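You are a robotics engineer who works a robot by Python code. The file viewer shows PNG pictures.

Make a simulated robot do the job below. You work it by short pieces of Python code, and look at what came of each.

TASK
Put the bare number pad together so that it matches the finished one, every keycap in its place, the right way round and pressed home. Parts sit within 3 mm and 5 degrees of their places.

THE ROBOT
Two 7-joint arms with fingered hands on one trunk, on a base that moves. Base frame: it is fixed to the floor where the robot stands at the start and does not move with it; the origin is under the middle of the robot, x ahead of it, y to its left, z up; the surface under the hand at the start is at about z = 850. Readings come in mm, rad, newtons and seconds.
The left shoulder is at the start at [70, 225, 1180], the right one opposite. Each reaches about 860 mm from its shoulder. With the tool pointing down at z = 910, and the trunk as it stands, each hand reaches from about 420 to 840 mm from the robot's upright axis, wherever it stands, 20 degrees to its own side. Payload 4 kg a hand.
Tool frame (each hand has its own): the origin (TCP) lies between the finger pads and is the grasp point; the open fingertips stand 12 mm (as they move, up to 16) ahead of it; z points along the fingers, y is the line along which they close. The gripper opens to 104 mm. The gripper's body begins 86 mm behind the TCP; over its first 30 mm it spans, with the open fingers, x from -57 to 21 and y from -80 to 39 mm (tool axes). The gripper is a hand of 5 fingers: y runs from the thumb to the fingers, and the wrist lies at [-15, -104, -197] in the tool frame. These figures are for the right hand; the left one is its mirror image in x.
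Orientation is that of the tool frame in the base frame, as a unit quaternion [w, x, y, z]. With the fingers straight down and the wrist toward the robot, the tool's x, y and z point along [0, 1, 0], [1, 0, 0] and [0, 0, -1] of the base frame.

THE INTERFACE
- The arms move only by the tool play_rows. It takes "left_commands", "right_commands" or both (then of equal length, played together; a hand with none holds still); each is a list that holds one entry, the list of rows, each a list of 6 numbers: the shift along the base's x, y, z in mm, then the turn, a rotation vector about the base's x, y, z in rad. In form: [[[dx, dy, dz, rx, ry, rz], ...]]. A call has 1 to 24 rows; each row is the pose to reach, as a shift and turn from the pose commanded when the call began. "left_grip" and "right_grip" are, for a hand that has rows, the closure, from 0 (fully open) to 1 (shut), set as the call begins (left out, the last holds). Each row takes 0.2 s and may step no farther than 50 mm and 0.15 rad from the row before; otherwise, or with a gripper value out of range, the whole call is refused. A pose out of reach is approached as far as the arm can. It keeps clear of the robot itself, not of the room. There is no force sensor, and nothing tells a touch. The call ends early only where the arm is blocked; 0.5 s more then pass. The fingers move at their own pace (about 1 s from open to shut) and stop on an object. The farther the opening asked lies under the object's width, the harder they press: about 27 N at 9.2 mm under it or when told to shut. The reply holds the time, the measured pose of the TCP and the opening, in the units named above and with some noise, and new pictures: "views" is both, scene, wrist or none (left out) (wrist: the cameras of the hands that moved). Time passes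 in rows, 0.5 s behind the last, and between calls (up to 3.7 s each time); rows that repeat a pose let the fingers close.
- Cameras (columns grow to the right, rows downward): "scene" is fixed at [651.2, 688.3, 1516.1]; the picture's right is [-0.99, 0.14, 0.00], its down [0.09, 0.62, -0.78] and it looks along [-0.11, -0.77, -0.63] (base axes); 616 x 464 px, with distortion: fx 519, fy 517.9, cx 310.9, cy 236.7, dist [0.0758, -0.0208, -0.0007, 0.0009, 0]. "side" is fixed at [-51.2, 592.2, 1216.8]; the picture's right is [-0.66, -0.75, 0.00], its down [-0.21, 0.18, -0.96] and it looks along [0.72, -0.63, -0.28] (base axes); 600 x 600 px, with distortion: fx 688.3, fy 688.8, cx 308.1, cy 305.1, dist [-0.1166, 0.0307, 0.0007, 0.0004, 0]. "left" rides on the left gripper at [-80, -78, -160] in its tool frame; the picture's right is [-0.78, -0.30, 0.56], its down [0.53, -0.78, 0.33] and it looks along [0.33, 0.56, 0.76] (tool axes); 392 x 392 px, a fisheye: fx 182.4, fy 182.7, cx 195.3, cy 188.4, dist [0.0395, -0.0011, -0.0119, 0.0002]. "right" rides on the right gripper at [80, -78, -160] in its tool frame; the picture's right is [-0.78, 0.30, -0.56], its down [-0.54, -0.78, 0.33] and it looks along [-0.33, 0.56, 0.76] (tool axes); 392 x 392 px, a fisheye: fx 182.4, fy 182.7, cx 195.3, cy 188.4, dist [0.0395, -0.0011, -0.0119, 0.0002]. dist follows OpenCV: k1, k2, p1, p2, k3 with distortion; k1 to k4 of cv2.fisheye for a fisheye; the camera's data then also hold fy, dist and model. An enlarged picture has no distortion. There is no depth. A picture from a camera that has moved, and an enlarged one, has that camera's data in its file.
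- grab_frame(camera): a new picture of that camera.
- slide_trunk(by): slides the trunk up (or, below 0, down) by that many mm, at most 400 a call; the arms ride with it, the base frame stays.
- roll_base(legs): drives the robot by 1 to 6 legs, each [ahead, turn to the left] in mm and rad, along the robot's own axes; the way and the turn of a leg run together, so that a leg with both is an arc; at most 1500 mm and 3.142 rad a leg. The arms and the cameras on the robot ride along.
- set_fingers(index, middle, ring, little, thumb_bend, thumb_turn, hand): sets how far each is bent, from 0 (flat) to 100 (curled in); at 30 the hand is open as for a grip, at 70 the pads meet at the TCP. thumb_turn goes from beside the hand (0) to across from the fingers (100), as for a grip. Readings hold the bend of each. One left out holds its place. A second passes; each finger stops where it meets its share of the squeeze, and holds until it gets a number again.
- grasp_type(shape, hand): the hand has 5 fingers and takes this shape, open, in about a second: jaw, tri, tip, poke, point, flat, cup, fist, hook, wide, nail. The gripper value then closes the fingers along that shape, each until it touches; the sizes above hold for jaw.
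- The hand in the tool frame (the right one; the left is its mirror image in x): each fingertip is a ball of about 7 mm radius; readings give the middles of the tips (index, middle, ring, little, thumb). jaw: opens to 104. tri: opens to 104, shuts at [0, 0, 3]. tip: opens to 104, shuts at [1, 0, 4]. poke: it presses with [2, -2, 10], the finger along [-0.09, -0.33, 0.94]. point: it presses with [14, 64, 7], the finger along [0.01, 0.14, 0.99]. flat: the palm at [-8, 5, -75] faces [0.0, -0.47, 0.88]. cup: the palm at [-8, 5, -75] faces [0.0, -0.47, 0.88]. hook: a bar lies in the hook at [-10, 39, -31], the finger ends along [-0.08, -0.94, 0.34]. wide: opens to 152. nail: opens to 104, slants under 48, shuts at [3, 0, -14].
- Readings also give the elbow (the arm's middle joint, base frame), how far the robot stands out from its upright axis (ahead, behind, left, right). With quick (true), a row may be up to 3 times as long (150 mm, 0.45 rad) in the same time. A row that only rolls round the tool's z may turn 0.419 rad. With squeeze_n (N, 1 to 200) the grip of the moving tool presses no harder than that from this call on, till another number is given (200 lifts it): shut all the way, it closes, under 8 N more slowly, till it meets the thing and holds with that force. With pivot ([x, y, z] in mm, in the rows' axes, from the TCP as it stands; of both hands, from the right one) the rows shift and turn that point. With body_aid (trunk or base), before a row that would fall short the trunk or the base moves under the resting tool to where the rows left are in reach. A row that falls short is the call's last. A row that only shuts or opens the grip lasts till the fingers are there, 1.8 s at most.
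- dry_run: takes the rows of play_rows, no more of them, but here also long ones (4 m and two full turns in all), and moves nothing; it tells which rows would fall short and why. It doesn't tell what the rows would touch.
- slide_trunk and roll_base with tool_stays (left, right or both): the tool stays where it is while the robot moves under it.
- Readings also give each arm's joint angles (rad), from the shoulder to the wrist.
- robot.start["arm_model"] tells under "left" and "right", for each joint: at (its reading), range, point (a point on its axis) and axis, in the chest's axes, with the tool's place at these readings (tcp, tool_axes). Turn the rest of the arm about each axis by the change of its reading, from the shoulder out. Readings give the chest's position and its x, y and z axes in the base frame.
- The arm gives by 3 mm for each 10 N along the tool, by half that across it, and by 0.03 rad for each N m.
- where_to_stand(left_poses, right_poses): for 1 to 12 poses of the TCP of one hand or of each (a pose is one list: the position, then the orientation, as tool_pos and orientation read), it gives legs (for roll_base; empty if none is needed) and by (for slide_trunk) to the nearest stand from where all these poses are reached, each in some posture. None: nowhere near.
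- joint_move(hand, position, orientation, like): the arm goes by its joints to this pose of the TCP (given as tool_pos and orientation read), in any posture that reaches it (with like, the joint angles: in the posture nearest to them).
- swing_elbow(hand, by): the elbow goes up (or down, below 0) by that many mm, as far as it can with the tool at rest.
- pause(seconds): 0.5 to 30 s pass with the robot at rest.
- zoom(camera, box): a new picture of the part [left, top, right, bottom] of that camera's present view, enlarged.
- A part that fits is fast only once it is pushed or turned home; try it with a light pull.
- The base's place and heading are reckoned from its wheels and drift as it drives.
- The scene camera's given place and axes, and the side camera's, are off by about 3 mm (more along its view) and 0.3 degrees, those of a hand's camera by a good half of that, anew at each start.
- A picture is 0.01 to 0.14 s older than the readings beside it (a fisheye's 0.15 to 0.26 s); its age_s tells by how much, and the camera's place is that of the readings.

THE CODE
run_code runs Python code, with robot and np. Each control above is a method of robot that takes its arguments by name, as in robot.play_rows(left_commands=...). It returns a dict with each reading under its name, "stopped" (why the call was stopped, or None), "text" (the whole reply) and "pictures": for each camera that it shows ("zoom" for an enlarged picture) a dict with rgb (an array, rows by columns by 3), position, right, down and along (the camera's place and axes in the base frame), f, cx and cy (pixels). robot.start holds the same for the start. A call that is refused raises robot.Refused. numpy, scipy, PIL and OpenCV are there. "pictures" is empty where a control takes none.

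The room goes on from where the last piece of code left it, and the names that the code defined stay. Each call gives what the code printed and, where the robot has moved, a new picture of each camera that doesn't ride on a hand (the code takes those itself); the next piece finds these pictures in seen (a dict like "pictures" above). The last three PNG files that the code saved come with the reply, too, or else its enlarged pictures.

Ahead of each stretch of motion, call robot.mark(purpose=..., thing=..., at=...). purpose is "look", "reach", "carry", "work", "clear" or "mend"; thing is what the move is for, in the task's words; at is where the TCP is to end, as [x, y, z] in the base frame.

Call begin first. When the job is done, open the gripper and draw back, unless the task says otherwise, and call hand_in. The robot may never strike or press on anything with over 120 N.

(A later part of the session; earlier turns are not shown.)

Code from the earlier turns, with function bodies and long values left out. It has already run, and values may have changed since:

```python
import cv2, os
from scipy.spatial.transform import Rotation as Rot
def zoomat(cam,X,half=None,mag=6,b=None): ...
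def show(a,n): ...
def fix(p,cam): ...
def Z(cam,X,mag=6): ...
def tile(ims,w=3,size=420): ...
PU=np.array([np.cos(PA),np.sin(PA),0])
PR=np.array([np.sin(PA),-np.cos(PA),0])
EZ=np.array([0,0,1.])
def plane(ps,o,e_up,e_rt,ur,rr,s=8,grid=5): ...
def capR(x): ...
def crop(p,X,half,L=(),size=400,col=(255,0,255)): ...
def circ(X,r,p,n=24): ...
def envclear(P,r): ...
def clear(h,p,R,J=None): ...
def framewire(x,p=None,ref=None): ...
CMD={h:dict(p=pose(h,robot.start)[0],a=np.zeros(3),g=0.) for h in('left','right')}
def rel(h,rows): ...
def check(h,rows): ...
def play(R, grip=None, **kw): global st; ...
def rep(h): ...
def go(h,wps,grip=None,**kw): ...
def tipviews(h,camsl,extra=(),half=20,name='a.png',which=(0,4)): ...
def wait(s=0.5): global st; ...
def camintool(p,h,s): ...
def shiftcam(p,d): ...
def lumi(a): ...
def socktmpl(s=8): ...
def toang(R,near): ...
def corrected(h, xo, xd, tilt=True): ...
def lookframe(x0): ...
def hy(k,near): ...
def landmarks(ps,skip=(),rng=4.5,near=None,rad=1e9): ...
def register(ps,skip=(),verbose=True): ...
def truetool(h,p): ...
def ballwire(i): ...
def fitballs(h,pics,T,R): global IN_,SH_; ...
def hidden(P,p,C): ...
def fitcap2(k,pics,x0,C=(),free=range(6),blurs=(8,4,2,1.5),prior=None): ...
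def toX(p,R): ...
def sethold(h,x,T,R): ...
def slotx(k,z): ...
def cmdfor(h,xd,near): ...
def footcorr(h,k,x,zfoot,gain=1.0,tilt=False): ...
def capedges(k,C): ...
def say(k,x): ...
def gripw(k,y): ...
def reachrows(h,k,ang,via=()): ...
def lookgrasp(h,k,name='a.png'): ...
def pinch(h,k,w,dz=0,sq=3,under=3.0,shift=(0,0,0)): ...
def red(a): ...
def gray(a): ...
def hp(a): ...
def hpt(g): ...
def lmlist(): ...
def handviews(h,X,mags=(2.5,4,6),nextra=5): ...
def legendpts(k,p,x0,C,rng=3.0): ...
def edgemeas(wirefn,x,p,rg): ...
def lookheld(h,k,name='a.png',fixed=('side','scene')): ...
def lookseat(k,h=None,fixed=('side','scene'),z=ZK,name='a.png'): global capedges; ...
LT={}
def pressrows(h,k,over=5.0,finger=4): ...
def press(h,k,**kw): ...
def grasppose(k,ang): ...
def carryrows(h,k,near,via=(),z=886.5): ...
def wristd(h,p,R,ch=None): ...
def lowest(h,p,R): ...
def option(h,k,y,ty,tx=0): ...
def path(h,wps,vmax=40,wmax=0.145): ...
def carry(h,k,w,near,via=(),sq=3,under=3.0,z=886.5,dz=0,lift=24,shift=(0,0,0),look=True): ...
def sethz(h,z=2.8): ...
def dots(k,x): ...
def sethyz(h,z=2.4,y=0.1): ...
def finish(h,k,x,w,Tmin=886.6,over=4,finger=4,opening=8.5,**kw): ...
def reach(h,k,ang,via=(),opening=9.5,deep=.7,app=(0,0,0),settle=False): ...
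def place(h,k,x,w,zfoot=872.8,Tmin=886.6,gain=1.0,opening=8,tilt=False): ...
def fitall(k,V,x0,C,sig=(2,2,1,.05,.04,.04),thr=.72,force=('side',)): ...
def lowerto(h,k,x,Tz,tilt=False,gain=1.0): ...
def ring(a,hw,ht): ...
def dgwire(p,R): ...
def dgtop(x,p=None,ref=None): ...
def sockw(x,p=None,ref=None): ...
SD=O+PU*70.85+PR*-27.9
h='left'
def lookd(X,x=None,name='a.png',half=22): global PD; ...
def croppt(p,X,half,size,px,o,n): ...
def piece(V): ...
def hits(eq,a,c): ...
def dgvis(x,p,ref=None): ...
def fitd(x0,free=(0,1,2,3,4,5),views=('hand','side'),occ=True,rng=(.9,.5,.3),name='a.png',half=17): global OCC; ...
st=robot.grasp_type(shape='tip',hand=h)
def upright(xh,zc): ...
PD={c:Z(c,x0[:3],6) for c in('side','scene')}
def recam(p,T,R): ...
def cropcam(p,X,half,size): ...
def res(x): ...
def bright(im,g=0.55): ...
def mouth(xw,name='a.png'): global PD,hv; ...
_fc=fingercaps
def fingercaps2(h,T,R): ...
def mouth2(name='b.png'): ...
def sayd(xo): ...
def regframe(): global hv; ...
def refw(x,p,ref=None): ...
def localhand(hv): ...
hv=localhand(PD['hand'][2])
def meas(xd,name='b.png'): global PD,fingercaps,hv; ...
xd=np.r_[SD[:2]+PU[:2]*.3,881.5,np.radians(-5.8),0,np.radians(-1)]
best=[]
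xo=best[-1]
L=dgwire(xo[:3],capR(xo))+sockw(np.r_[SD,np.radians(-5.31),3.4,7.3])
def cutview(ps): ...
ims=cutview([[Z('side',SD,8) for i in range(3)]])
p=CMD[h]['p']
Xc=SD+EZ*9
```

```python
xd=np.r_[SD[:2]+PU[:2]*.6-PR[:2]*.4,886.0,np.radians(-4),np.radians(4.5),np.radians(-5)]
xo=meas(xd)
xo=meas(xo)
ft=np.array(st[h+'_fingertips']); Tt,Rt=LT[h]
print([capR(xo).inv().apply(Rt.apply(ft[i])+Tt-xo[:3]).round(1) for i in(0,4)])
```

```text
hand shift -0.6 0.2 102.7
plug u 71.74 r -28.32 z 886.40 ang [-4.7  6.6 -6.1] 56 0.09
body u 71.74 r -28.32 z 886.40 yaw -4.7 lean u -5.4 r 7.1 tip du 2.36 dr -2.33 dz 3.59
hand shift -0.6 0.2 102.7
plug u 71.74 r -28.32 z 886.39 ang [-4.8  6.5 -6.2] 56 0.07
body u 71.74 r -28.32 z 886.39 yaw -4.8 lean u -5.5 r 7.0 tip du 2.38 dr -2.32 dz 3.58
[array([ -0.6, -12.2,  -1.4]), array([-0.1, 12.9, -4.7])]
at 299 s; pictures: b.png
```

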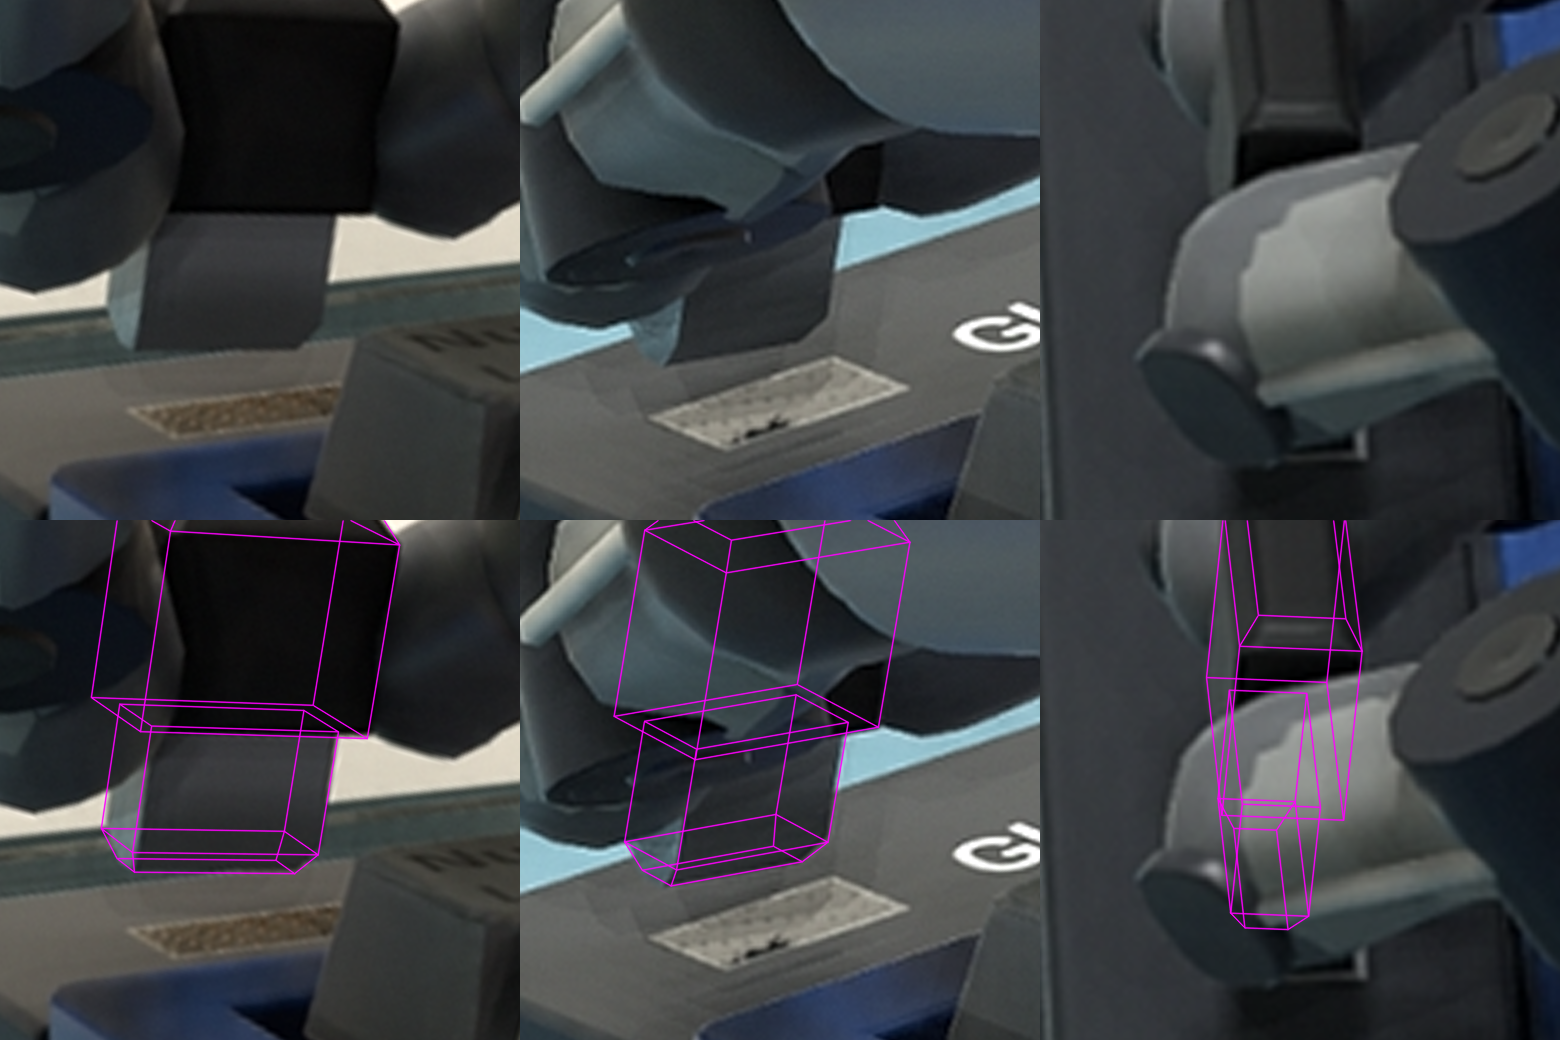

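```python
def dpose(du,dr,dz,lu=0,lr=0,yaw=-5.31):
    rv=np.radians(lu)*np.cross(EZ,PU)+np.radians(lr)*np.cross(EZ,PR); x=np.r_[0,0,0,np.radians(yaw),rv[:2]]
    x[:3]=SD+PU*du+PR*dr+EZ*dz+capR(x).apply([0,0,15.5]); return x
xo1=dpose(2.3,-2.1,3.6,-5.5,6.3,-4.8)
xd=dpose(0,-0.7,1.4,0,6); sayd(xd)
q,aq=corrected(h,xo1,xd); print(q-CMD[h]['p'],aq)
robot.mark(purpose='carry',thing='USB plug',at=(q-EZ*5).round().tolist())
go(h,[(q+EZ*1.2,aq),(q,aq)]); wait(); xo=meas(xd)
```

```text
body u 70.85 r -26.98 z 884.32 yaw -5.3 lean u -0.0 r 6.0 tip du -0.00 dr -0.70 dz 1.40
[-0.9924168  -1.22611056 -1.81304567] [-97.52044163  -0.1744374   46.89249143]
left t 300.1 [540.2 -57.8 884.3] err [-0.4  0.8  0.4] [-0.19 -0.12 -0.01] w 9.8 idx [-0.9 11.1  4.1] th [ -1.3 -14.2   3.8]
hand shift -0.9 -0.1 174.7
plug u 70.70 r -27.03 z 884.69 ang [-7.   4.3 -0.9] 68 0.1
body u 70.70 r -27.03 z 884.69 yaw -7.0 lean u -0.5 r 4.4 tip du -0.02 dr -0.32 dz 1.74
at 301 s; pictures: scene, side, b.png
```

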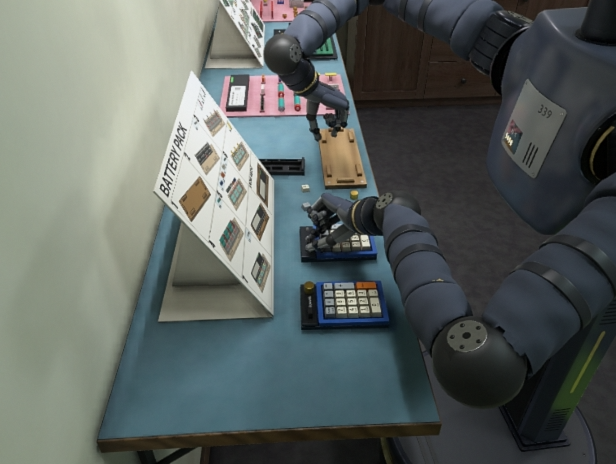

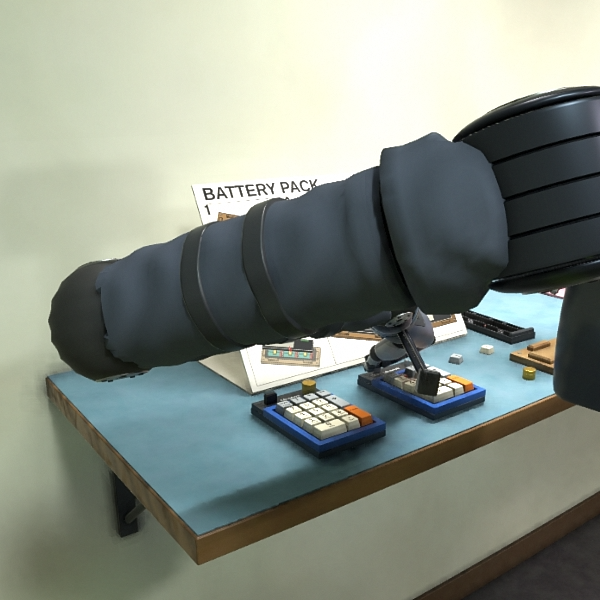

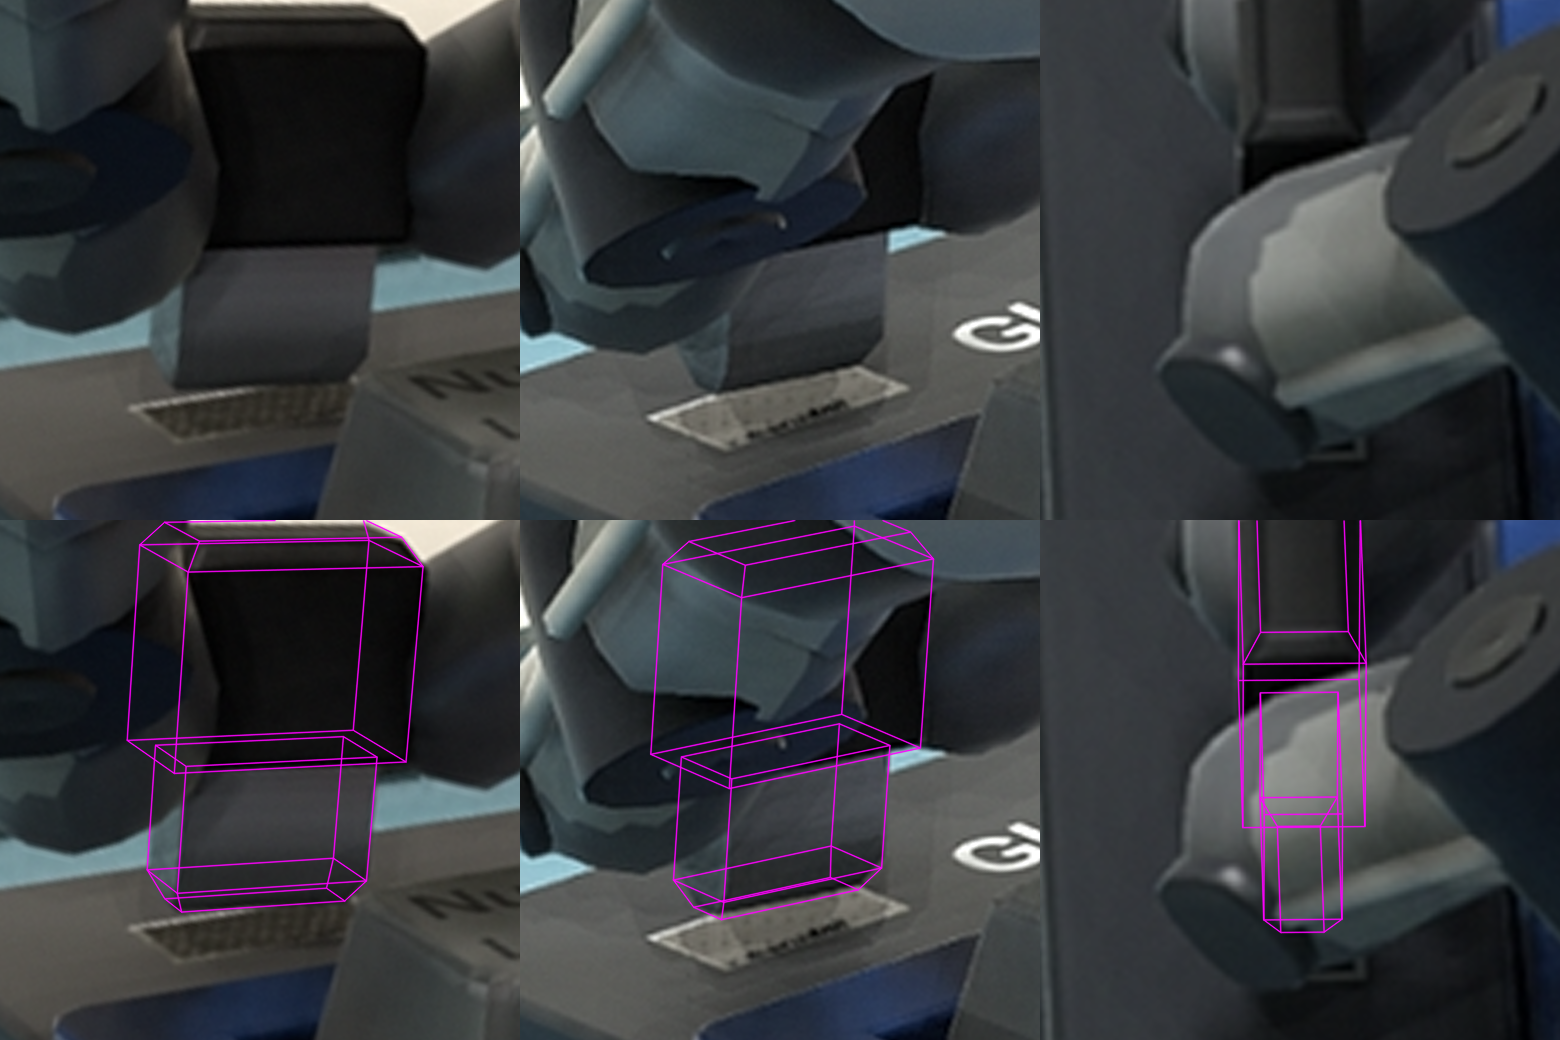

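```python
def cutlook(xd):
    xo=meas(xd)
    show(np.vstack(cutview([[Z('side',SD,8) for i in range(3)],hv])),'a.png'); return xo
p=CMD[h]['p']
go(h,[(p-EZ*2.2+PR*0.1,None,1.1)]); wait()
xo=cutlook(xo-[0,0,2.1,0,0,0])
```

```text
left t 301.3 [541.  -58.4 881.4] err [ 0.4  0.3 -0.3] [-0.24 -0.12  0.1 ] w 8.9 idx [-0.9 11.1  4.1] th [ -1.3 -14.2   3.8]
hand shift -0.6 0.2 98.5
plug u 71.12 r -26.86 z 882.42 ang [-7.   4.6 -0.7] 76 0.12
body u 71.12 r -26.86 z 882.42 yaw -7.0 lean u -0.2 r 4.6 tip du 0.33 dr -0.21 dz -0.53
at 302 s; pictures: scene, side, b.png, a.png
```

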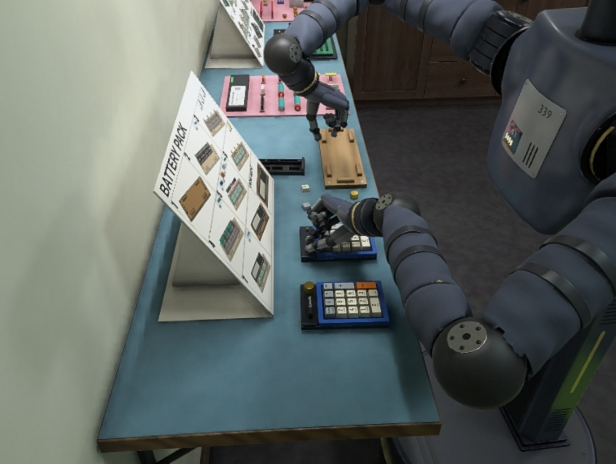

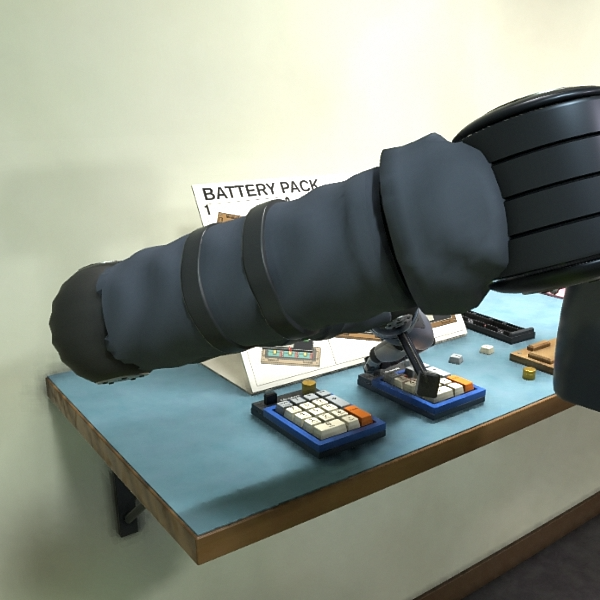

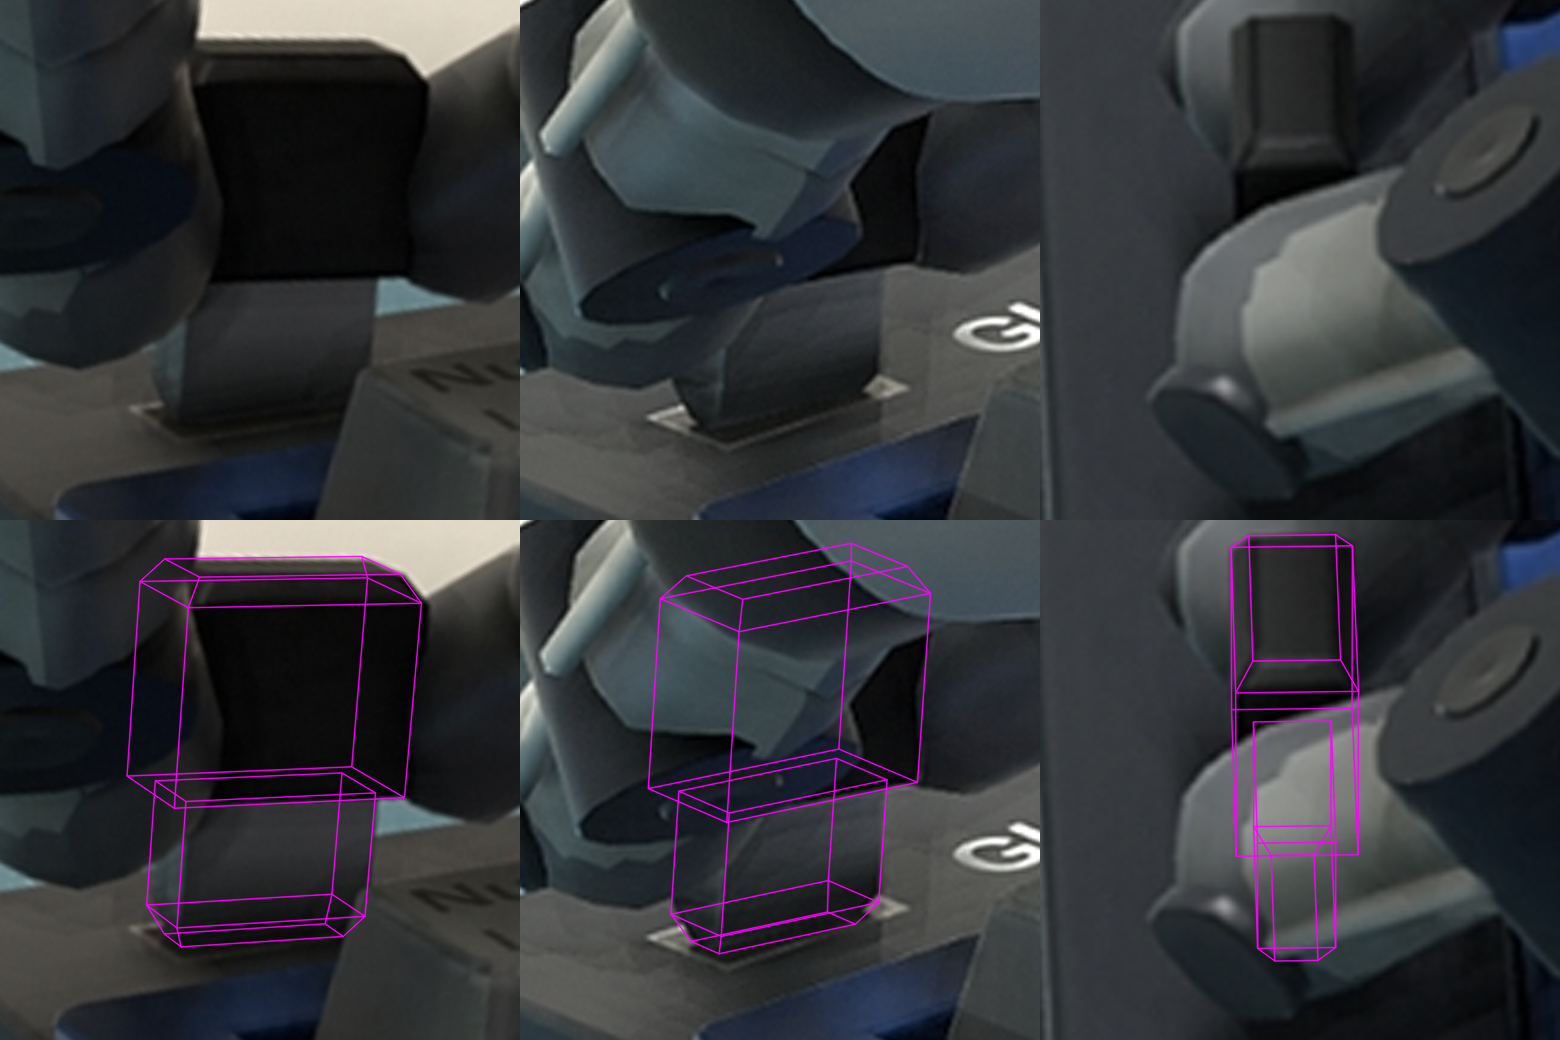

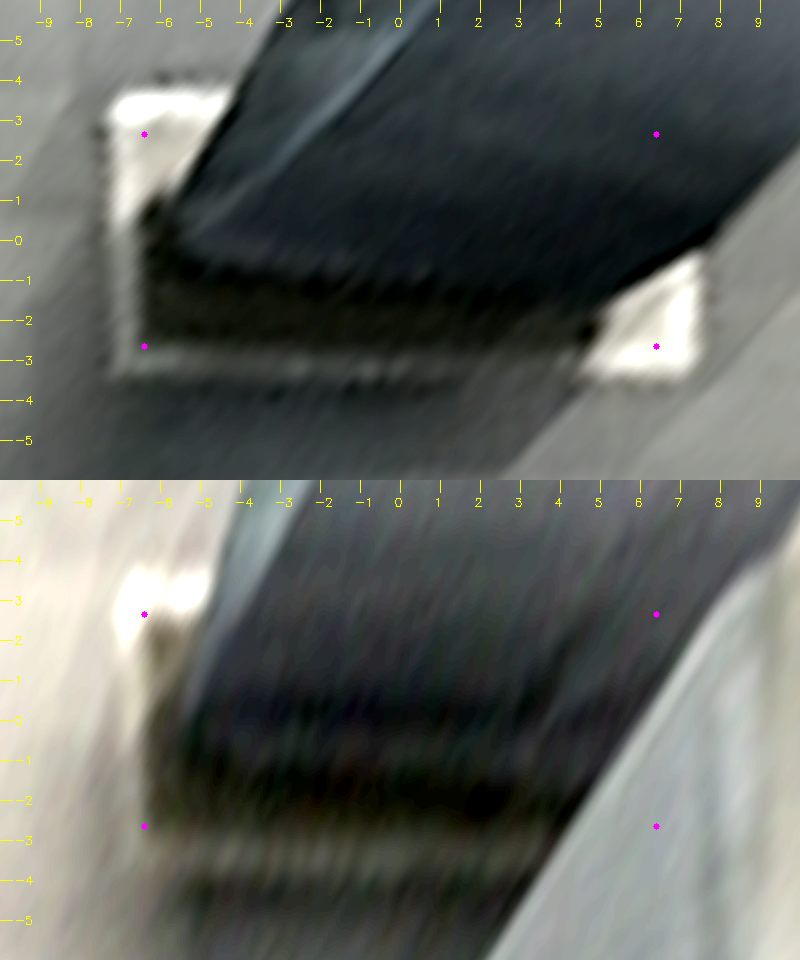

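```python
xo1=dpose(0.4,-0.4,-0.45,-0.2,4.6,-7.5); xd=dpose(0.05,0.1,-0.45,-0.2,4.6,-5.3)
q,aq=corrected(h,xo1,xd); print(q-CMD[h]['p'],aq)
go(h,[(q,aq)]); wait()
xo=cutlook(xd)
```

```text
[-0.34556612 -0.60269635 -0.01041195] [-95.32808377  -0.17867582  47.06903458]
left t 302.3 [541.2 -59.8 880.5] err [ 0.9 -0.5 -1.2] [-0.31  0.11 -0.14] w 8.8 idx [-0.9 11.1  4.1] th [  0.3 -14.5   2.6]
hand shift -0.3 0.1 101.0
plug u 71.30 r -26.52 z 882.25 ang [-5.2  4.8 -0.4] 67 0.06
body u 71.30 r -26.52 z 882.25 yaw -5.2 lean u 0.1 r 4.8 tip du 0.43 dr 0.09 dz -0.70
at 303 s; pictures: scene, side, b.png, a.png
```

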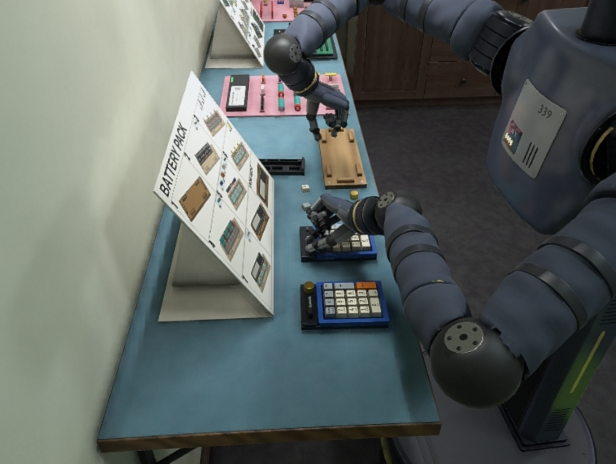

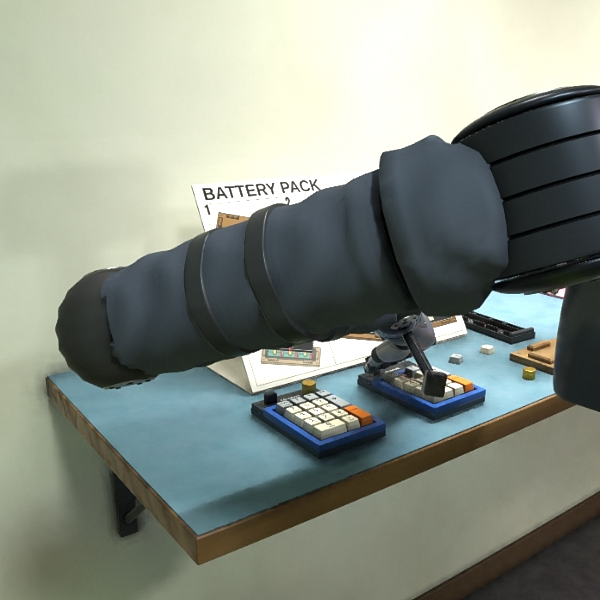

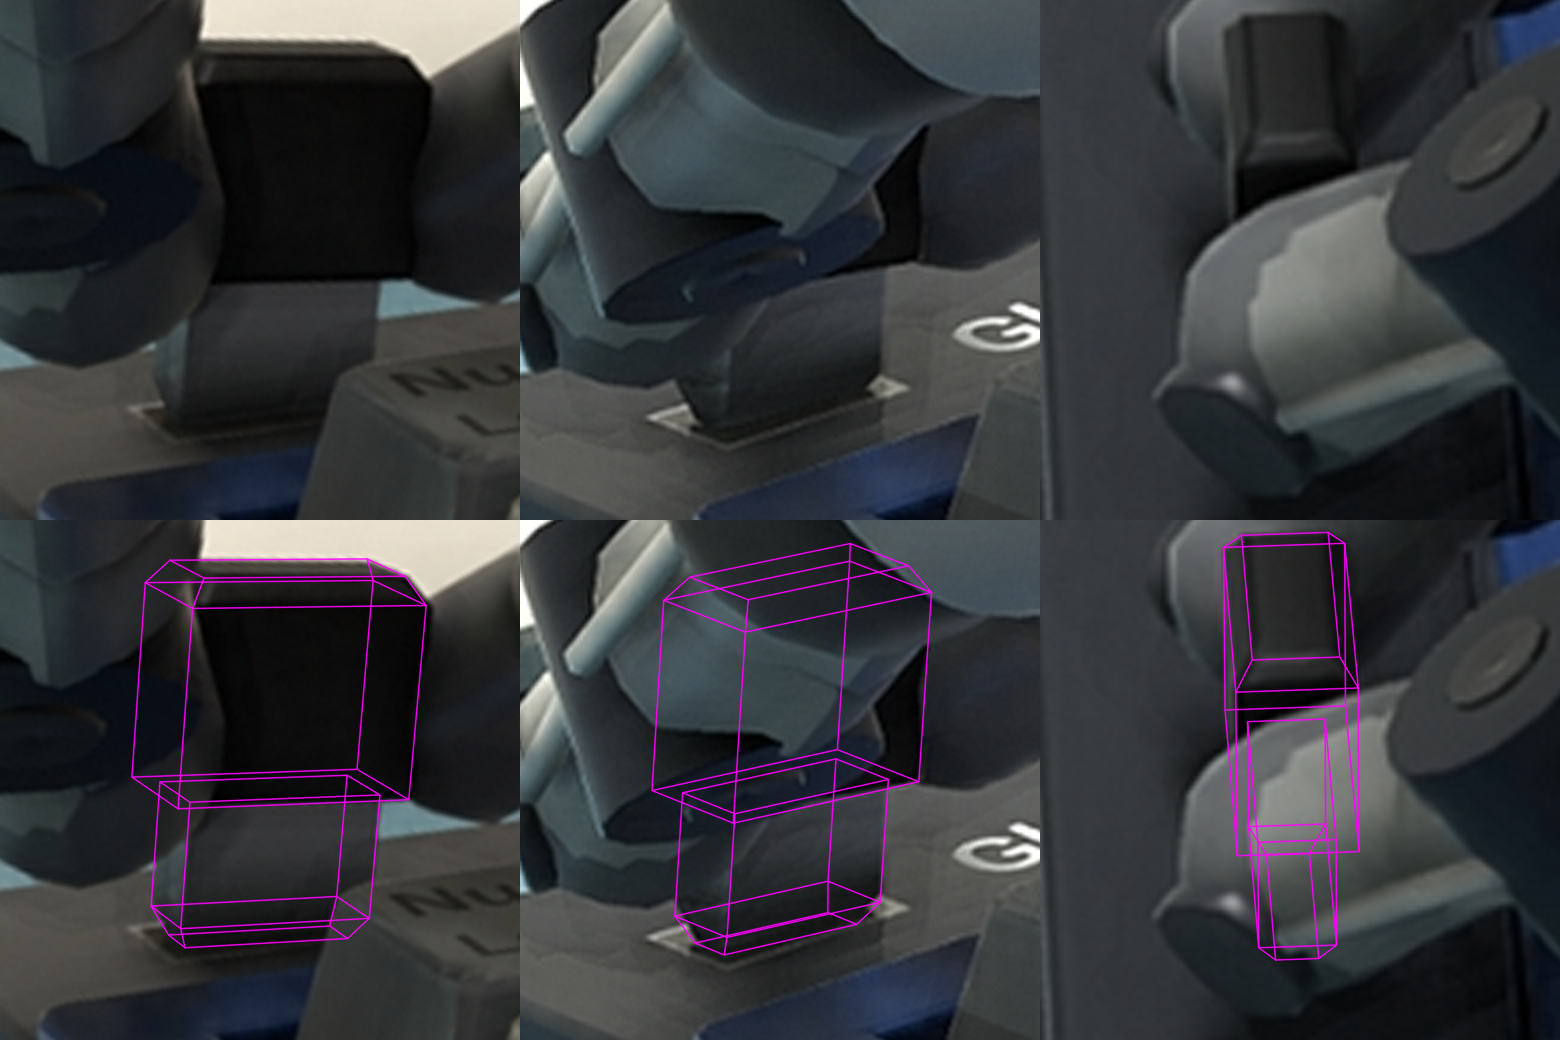

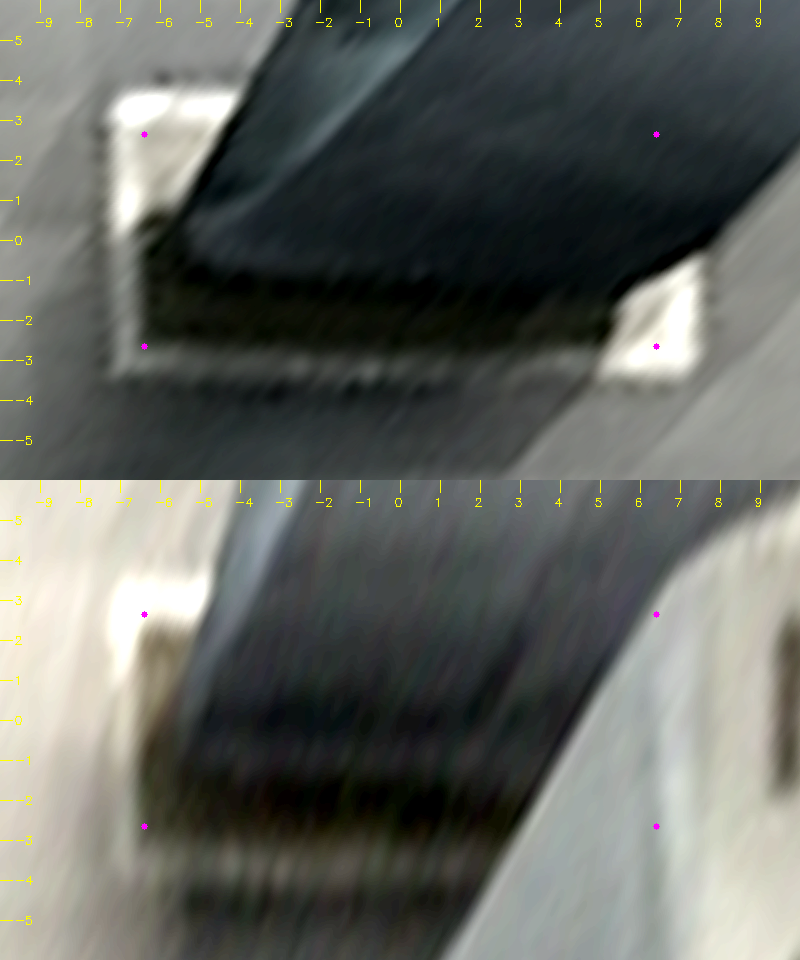

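```python
p=CMD[h]['p']-PU*0.4+PR*0.15
go(h,[(p,None),(p-EZ*1.6,None,.8)]); wait()
xo=cutlook(dpose(0.1,0,-1.8,0,4.6))
```

```text
left t 303.7 [540.9 -58.5 880.2] err [1.  1.  0.1] [-0.15  0.1   0.06] w 8.8 idx [-0.9 11.1  4.1] th [  0.3 -14.5   2.6]
hand shift -0.6 -0.4 95.4
plug u 70.65 r -26.13 z 881.78 ang [-6.   5.6 -2.5] 65 0.1
body u 70.65 r -26.13 z 881.78 yaw -6.0 lean u -2.0 r 5.8 tip du 0.33 dr 0.20 dz -1.13
at 304 s; pictures: scene, side, b.png, a.png
```

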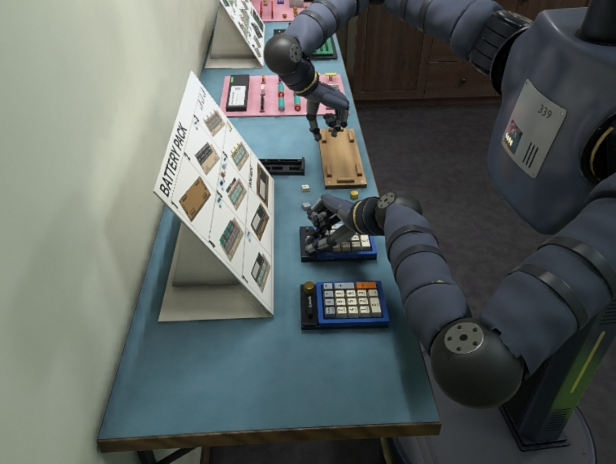

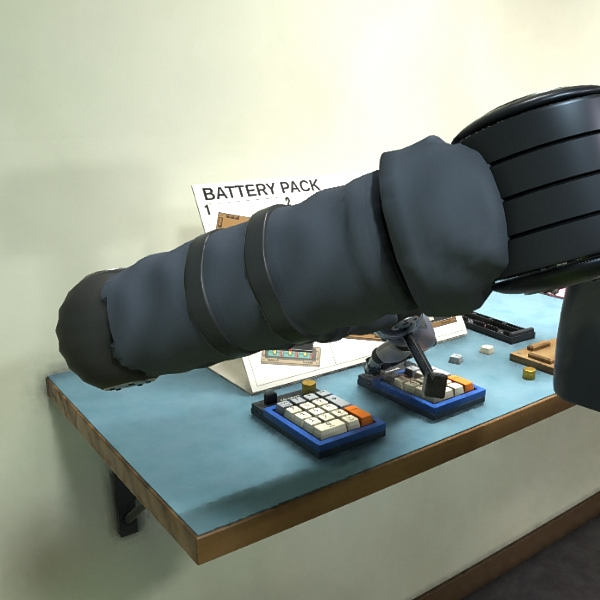

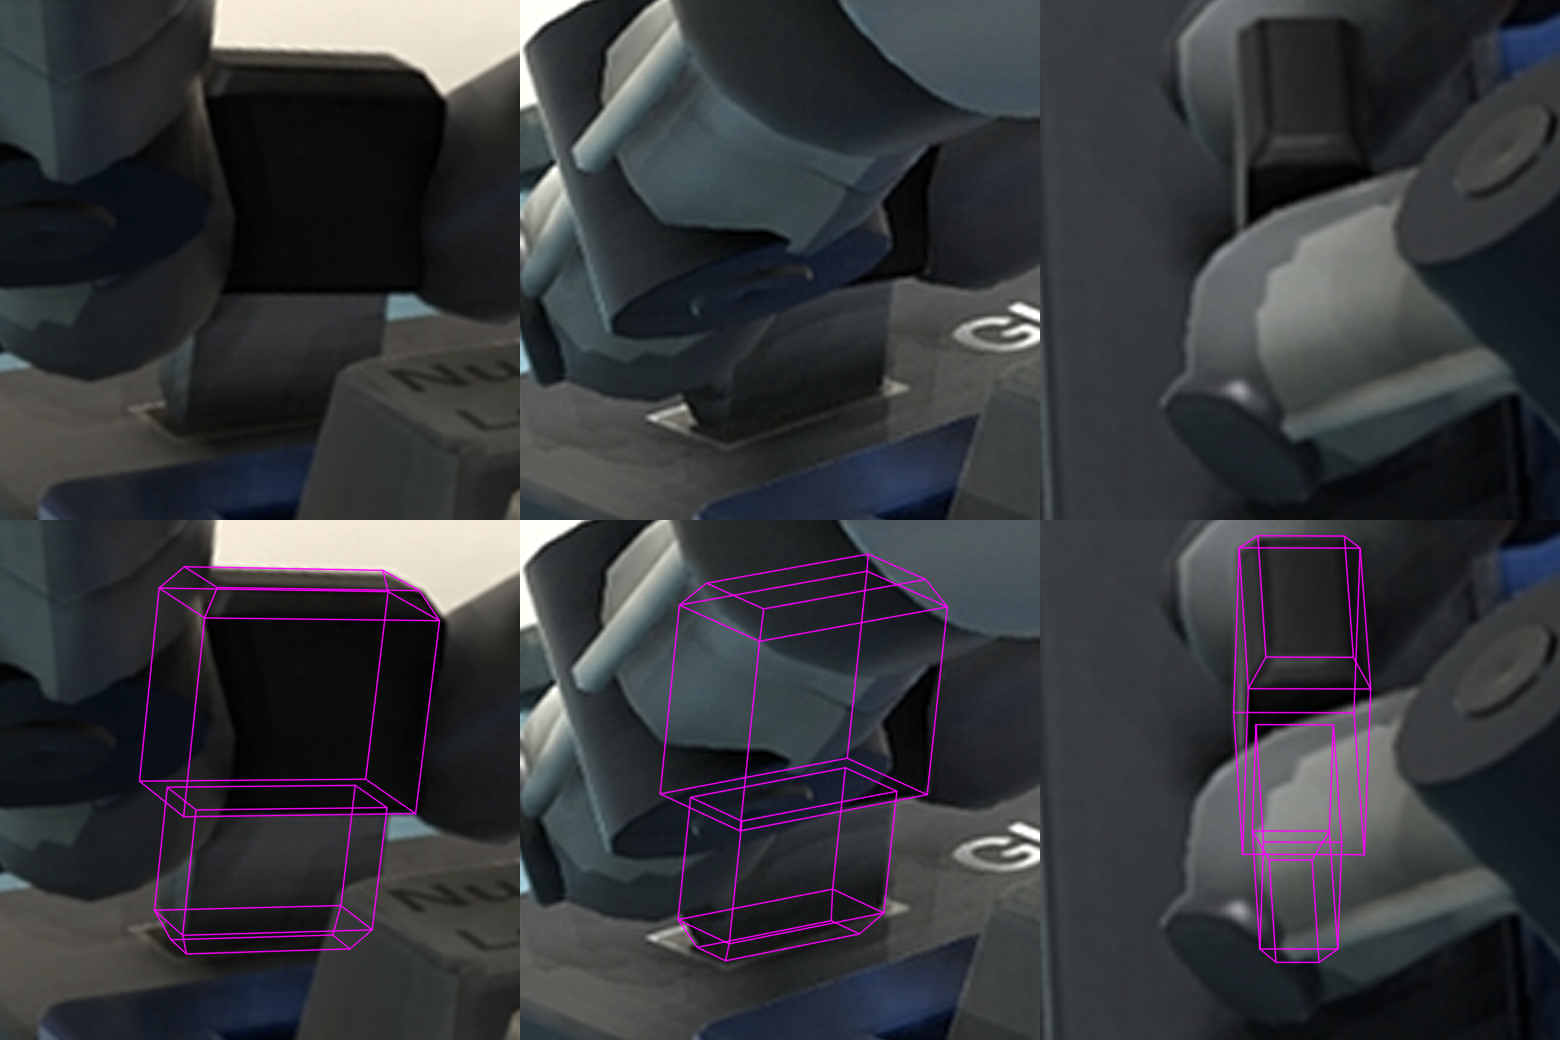

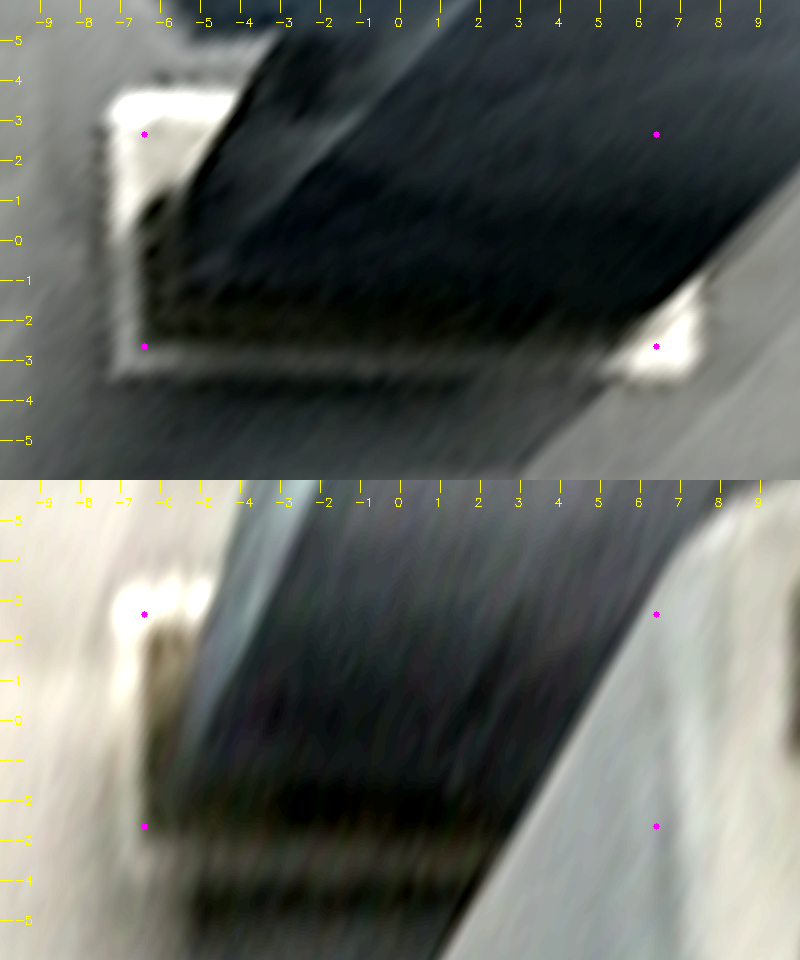

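```python
ft=np.array(st[h+'_fingertips']); Tt,Rt=LT[h]
for f in(ft[0],ft[4],np.array([-0.3,0,3.4])):
    b=Rt.apply(f)+Tt; print(capR(xo).inv().apply(b-xo[:3]).round(1),'u %.1f r %.1f z %.1f'%((b-SD)@PU,(b-SD)@PR,b[2]))
B=[Rt.apply(ft[i])+Tt for i in(0,4)]
Xc=SD+EZ*13
pr=fix(zoomat('right',Xc,mag=7),'right')
show(tile([bright(crop(p,Xc,22,circ(B[0],6.6,p)+circ(B[1],7.8,p) if p is not pr else (),600),.7) for p in(hv,PD['side'],PD['scene'],pr)],2,600),'a.png')
print(CMD[h])
```

```text
[ -0.6 -12.3  -2.8] u -0.9 r 13.7 z 877.7
[-1.2 13.4 -3.8] u -1.1 r -11.9 z 879.3
[-0.9 -1.2 -3.2] u -1.0 r 2.6 z 878.5
{'p': array([539.85105427, -59.45711277, 880.11824202]), 'a': array([-95.32808377,  -0.17867582,  47.06903458]), 'g': 8, 'R': Rotation.from_matrix(array([[ 0.67838579, -0.09285818,  0.72881416],
                            [-0.06097416, -0.99567446, -0.07010363],
                            [ 0.73217134,  0.00311848, -0.68111336]]))}
at 304 s; pictures: a.png
```

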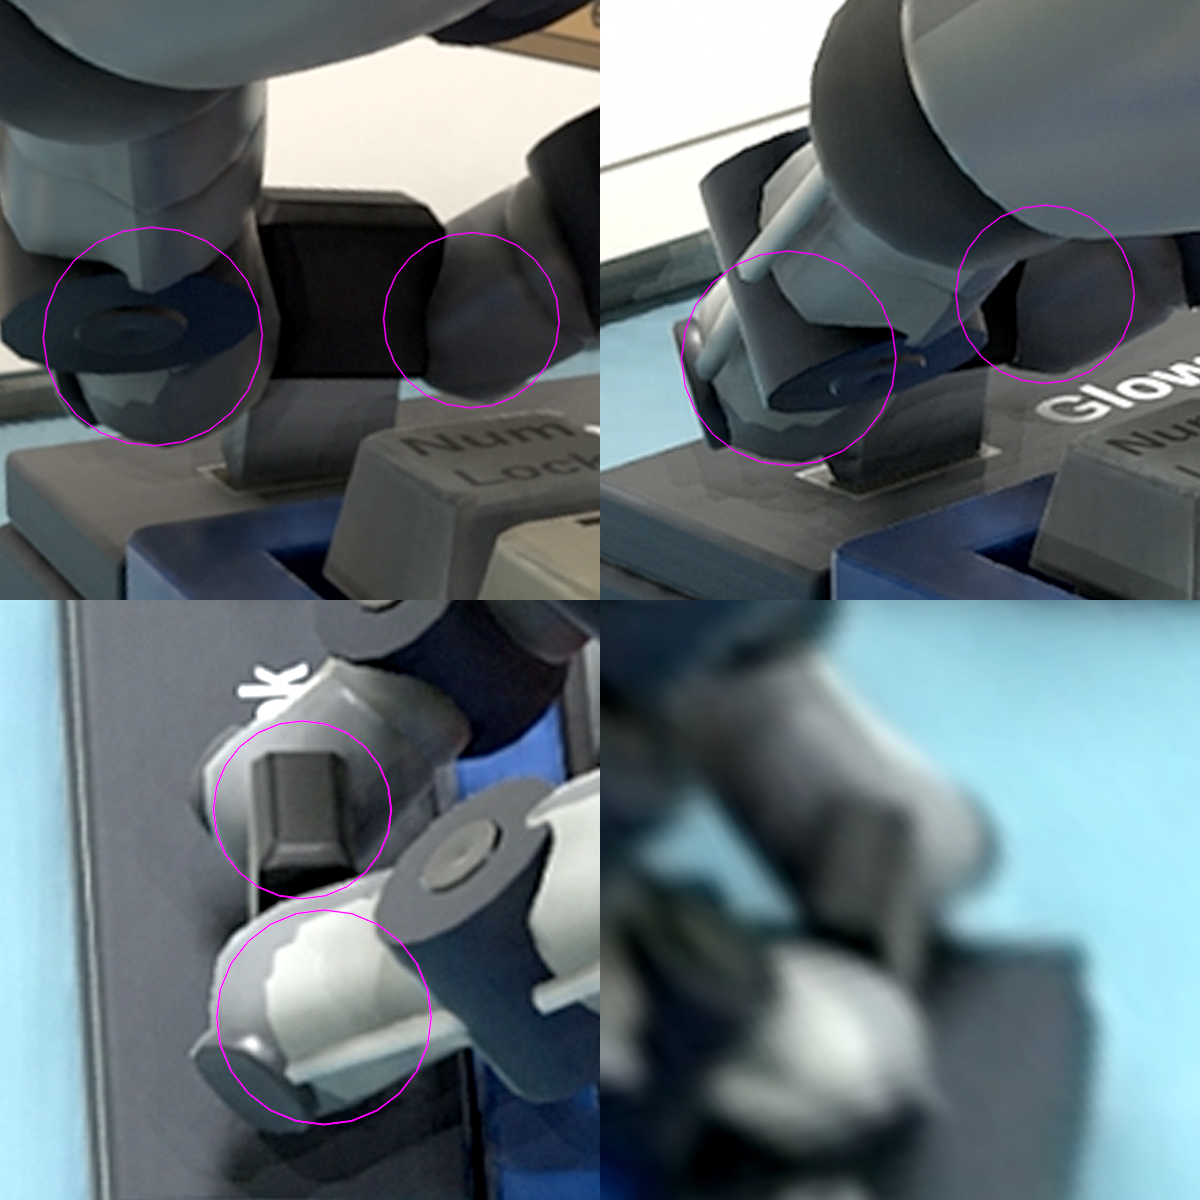

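```python
robot.mark(purpose='mend',thing='USB plug',at=(CMD[h]['p']+EZ*13).round().tolist())
p=CMD[h]['p']+PU*0.2+EZ*0.7-PR*0.3
go(h,[(p,None)])
go(h,[(p,None),(p,None),(p+EZ*6-PR*1.0,None,3),(p+EZ*12.3-PR*1.1,None,3.2)],grip=14.5); wait(); rep(h)
def view4(Xc,half=20,name='a.png',xw=None):
    global hv,PD
    Rt=Rot.from_rotvec(np.radians([-.3,-.15,0]))*CMD[h]['R']; Tt=CMD[h]['p']+[.9,.3,1.0]; LT[h]=(Tt,Rt)
    hv=localhand(recam(fix(zoomat('left',Xc,mag=5),'left'),Tt,Rt)); PD={c:Z(c,Xc,6) for c in('side','scene')}; PD['hand']=[hv]*3
    ft=np.array(st[h+'_fingertips']); B=[Rt.apply(ft[i])+Tt for i in(0,4)]
    W=[] if xw is None else dgwire(xw[:3],capR(xw))
    show(tile([bright(crop(p,Xc,half,(),520),.75) for p in(hv,PD['side'],PD['scene'])]+[crop(p,Xc,half,W+circ(B[0],6.6,p)+circ(B[1],7.8,p),520) for p in(hv,PD['side'],PD['scene'])],3,520),name)
    print([('u %.1f r %.1f z %.1f'%((b-SD)@PU,(b-SD)@PR,b[2])) for b in B])
view4(SD+EZ*14,xw=dpose(.2,0,-.7))
```

```text
left t 304.5 [540.7 -58.5 879.9] err [ 0.6  0.7 -0.9] [-0.21  0.1  -0.09] w 8.8 idx [-0.9 11.1  4.1] th [  0.3 -14.5   2.6]
left t 306.7 [541.4 -58.2 892.4] err [ 1.2 -0.1 -0.7] [-0.21  0.1  -0.09] w 14.2 idx [-0.6 14.2  4.3] th [  0.6 -15.7   3.2]
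left t 307.2 [540.9 -57.7 893.4] err [0.7 0.4 0.3] [-0.21  0.1  -0.09] w 14.2 idx [-0.6 14.2  4.3] th [  0.6 -15.7   3.2]
hand shift -0.2 0.5 154.4
['u -0.0 r 15.6 z 890.9', 'u 0.0 r -14.4 z 892.3']
at 307 s; pictures: scene, side, a.png
```

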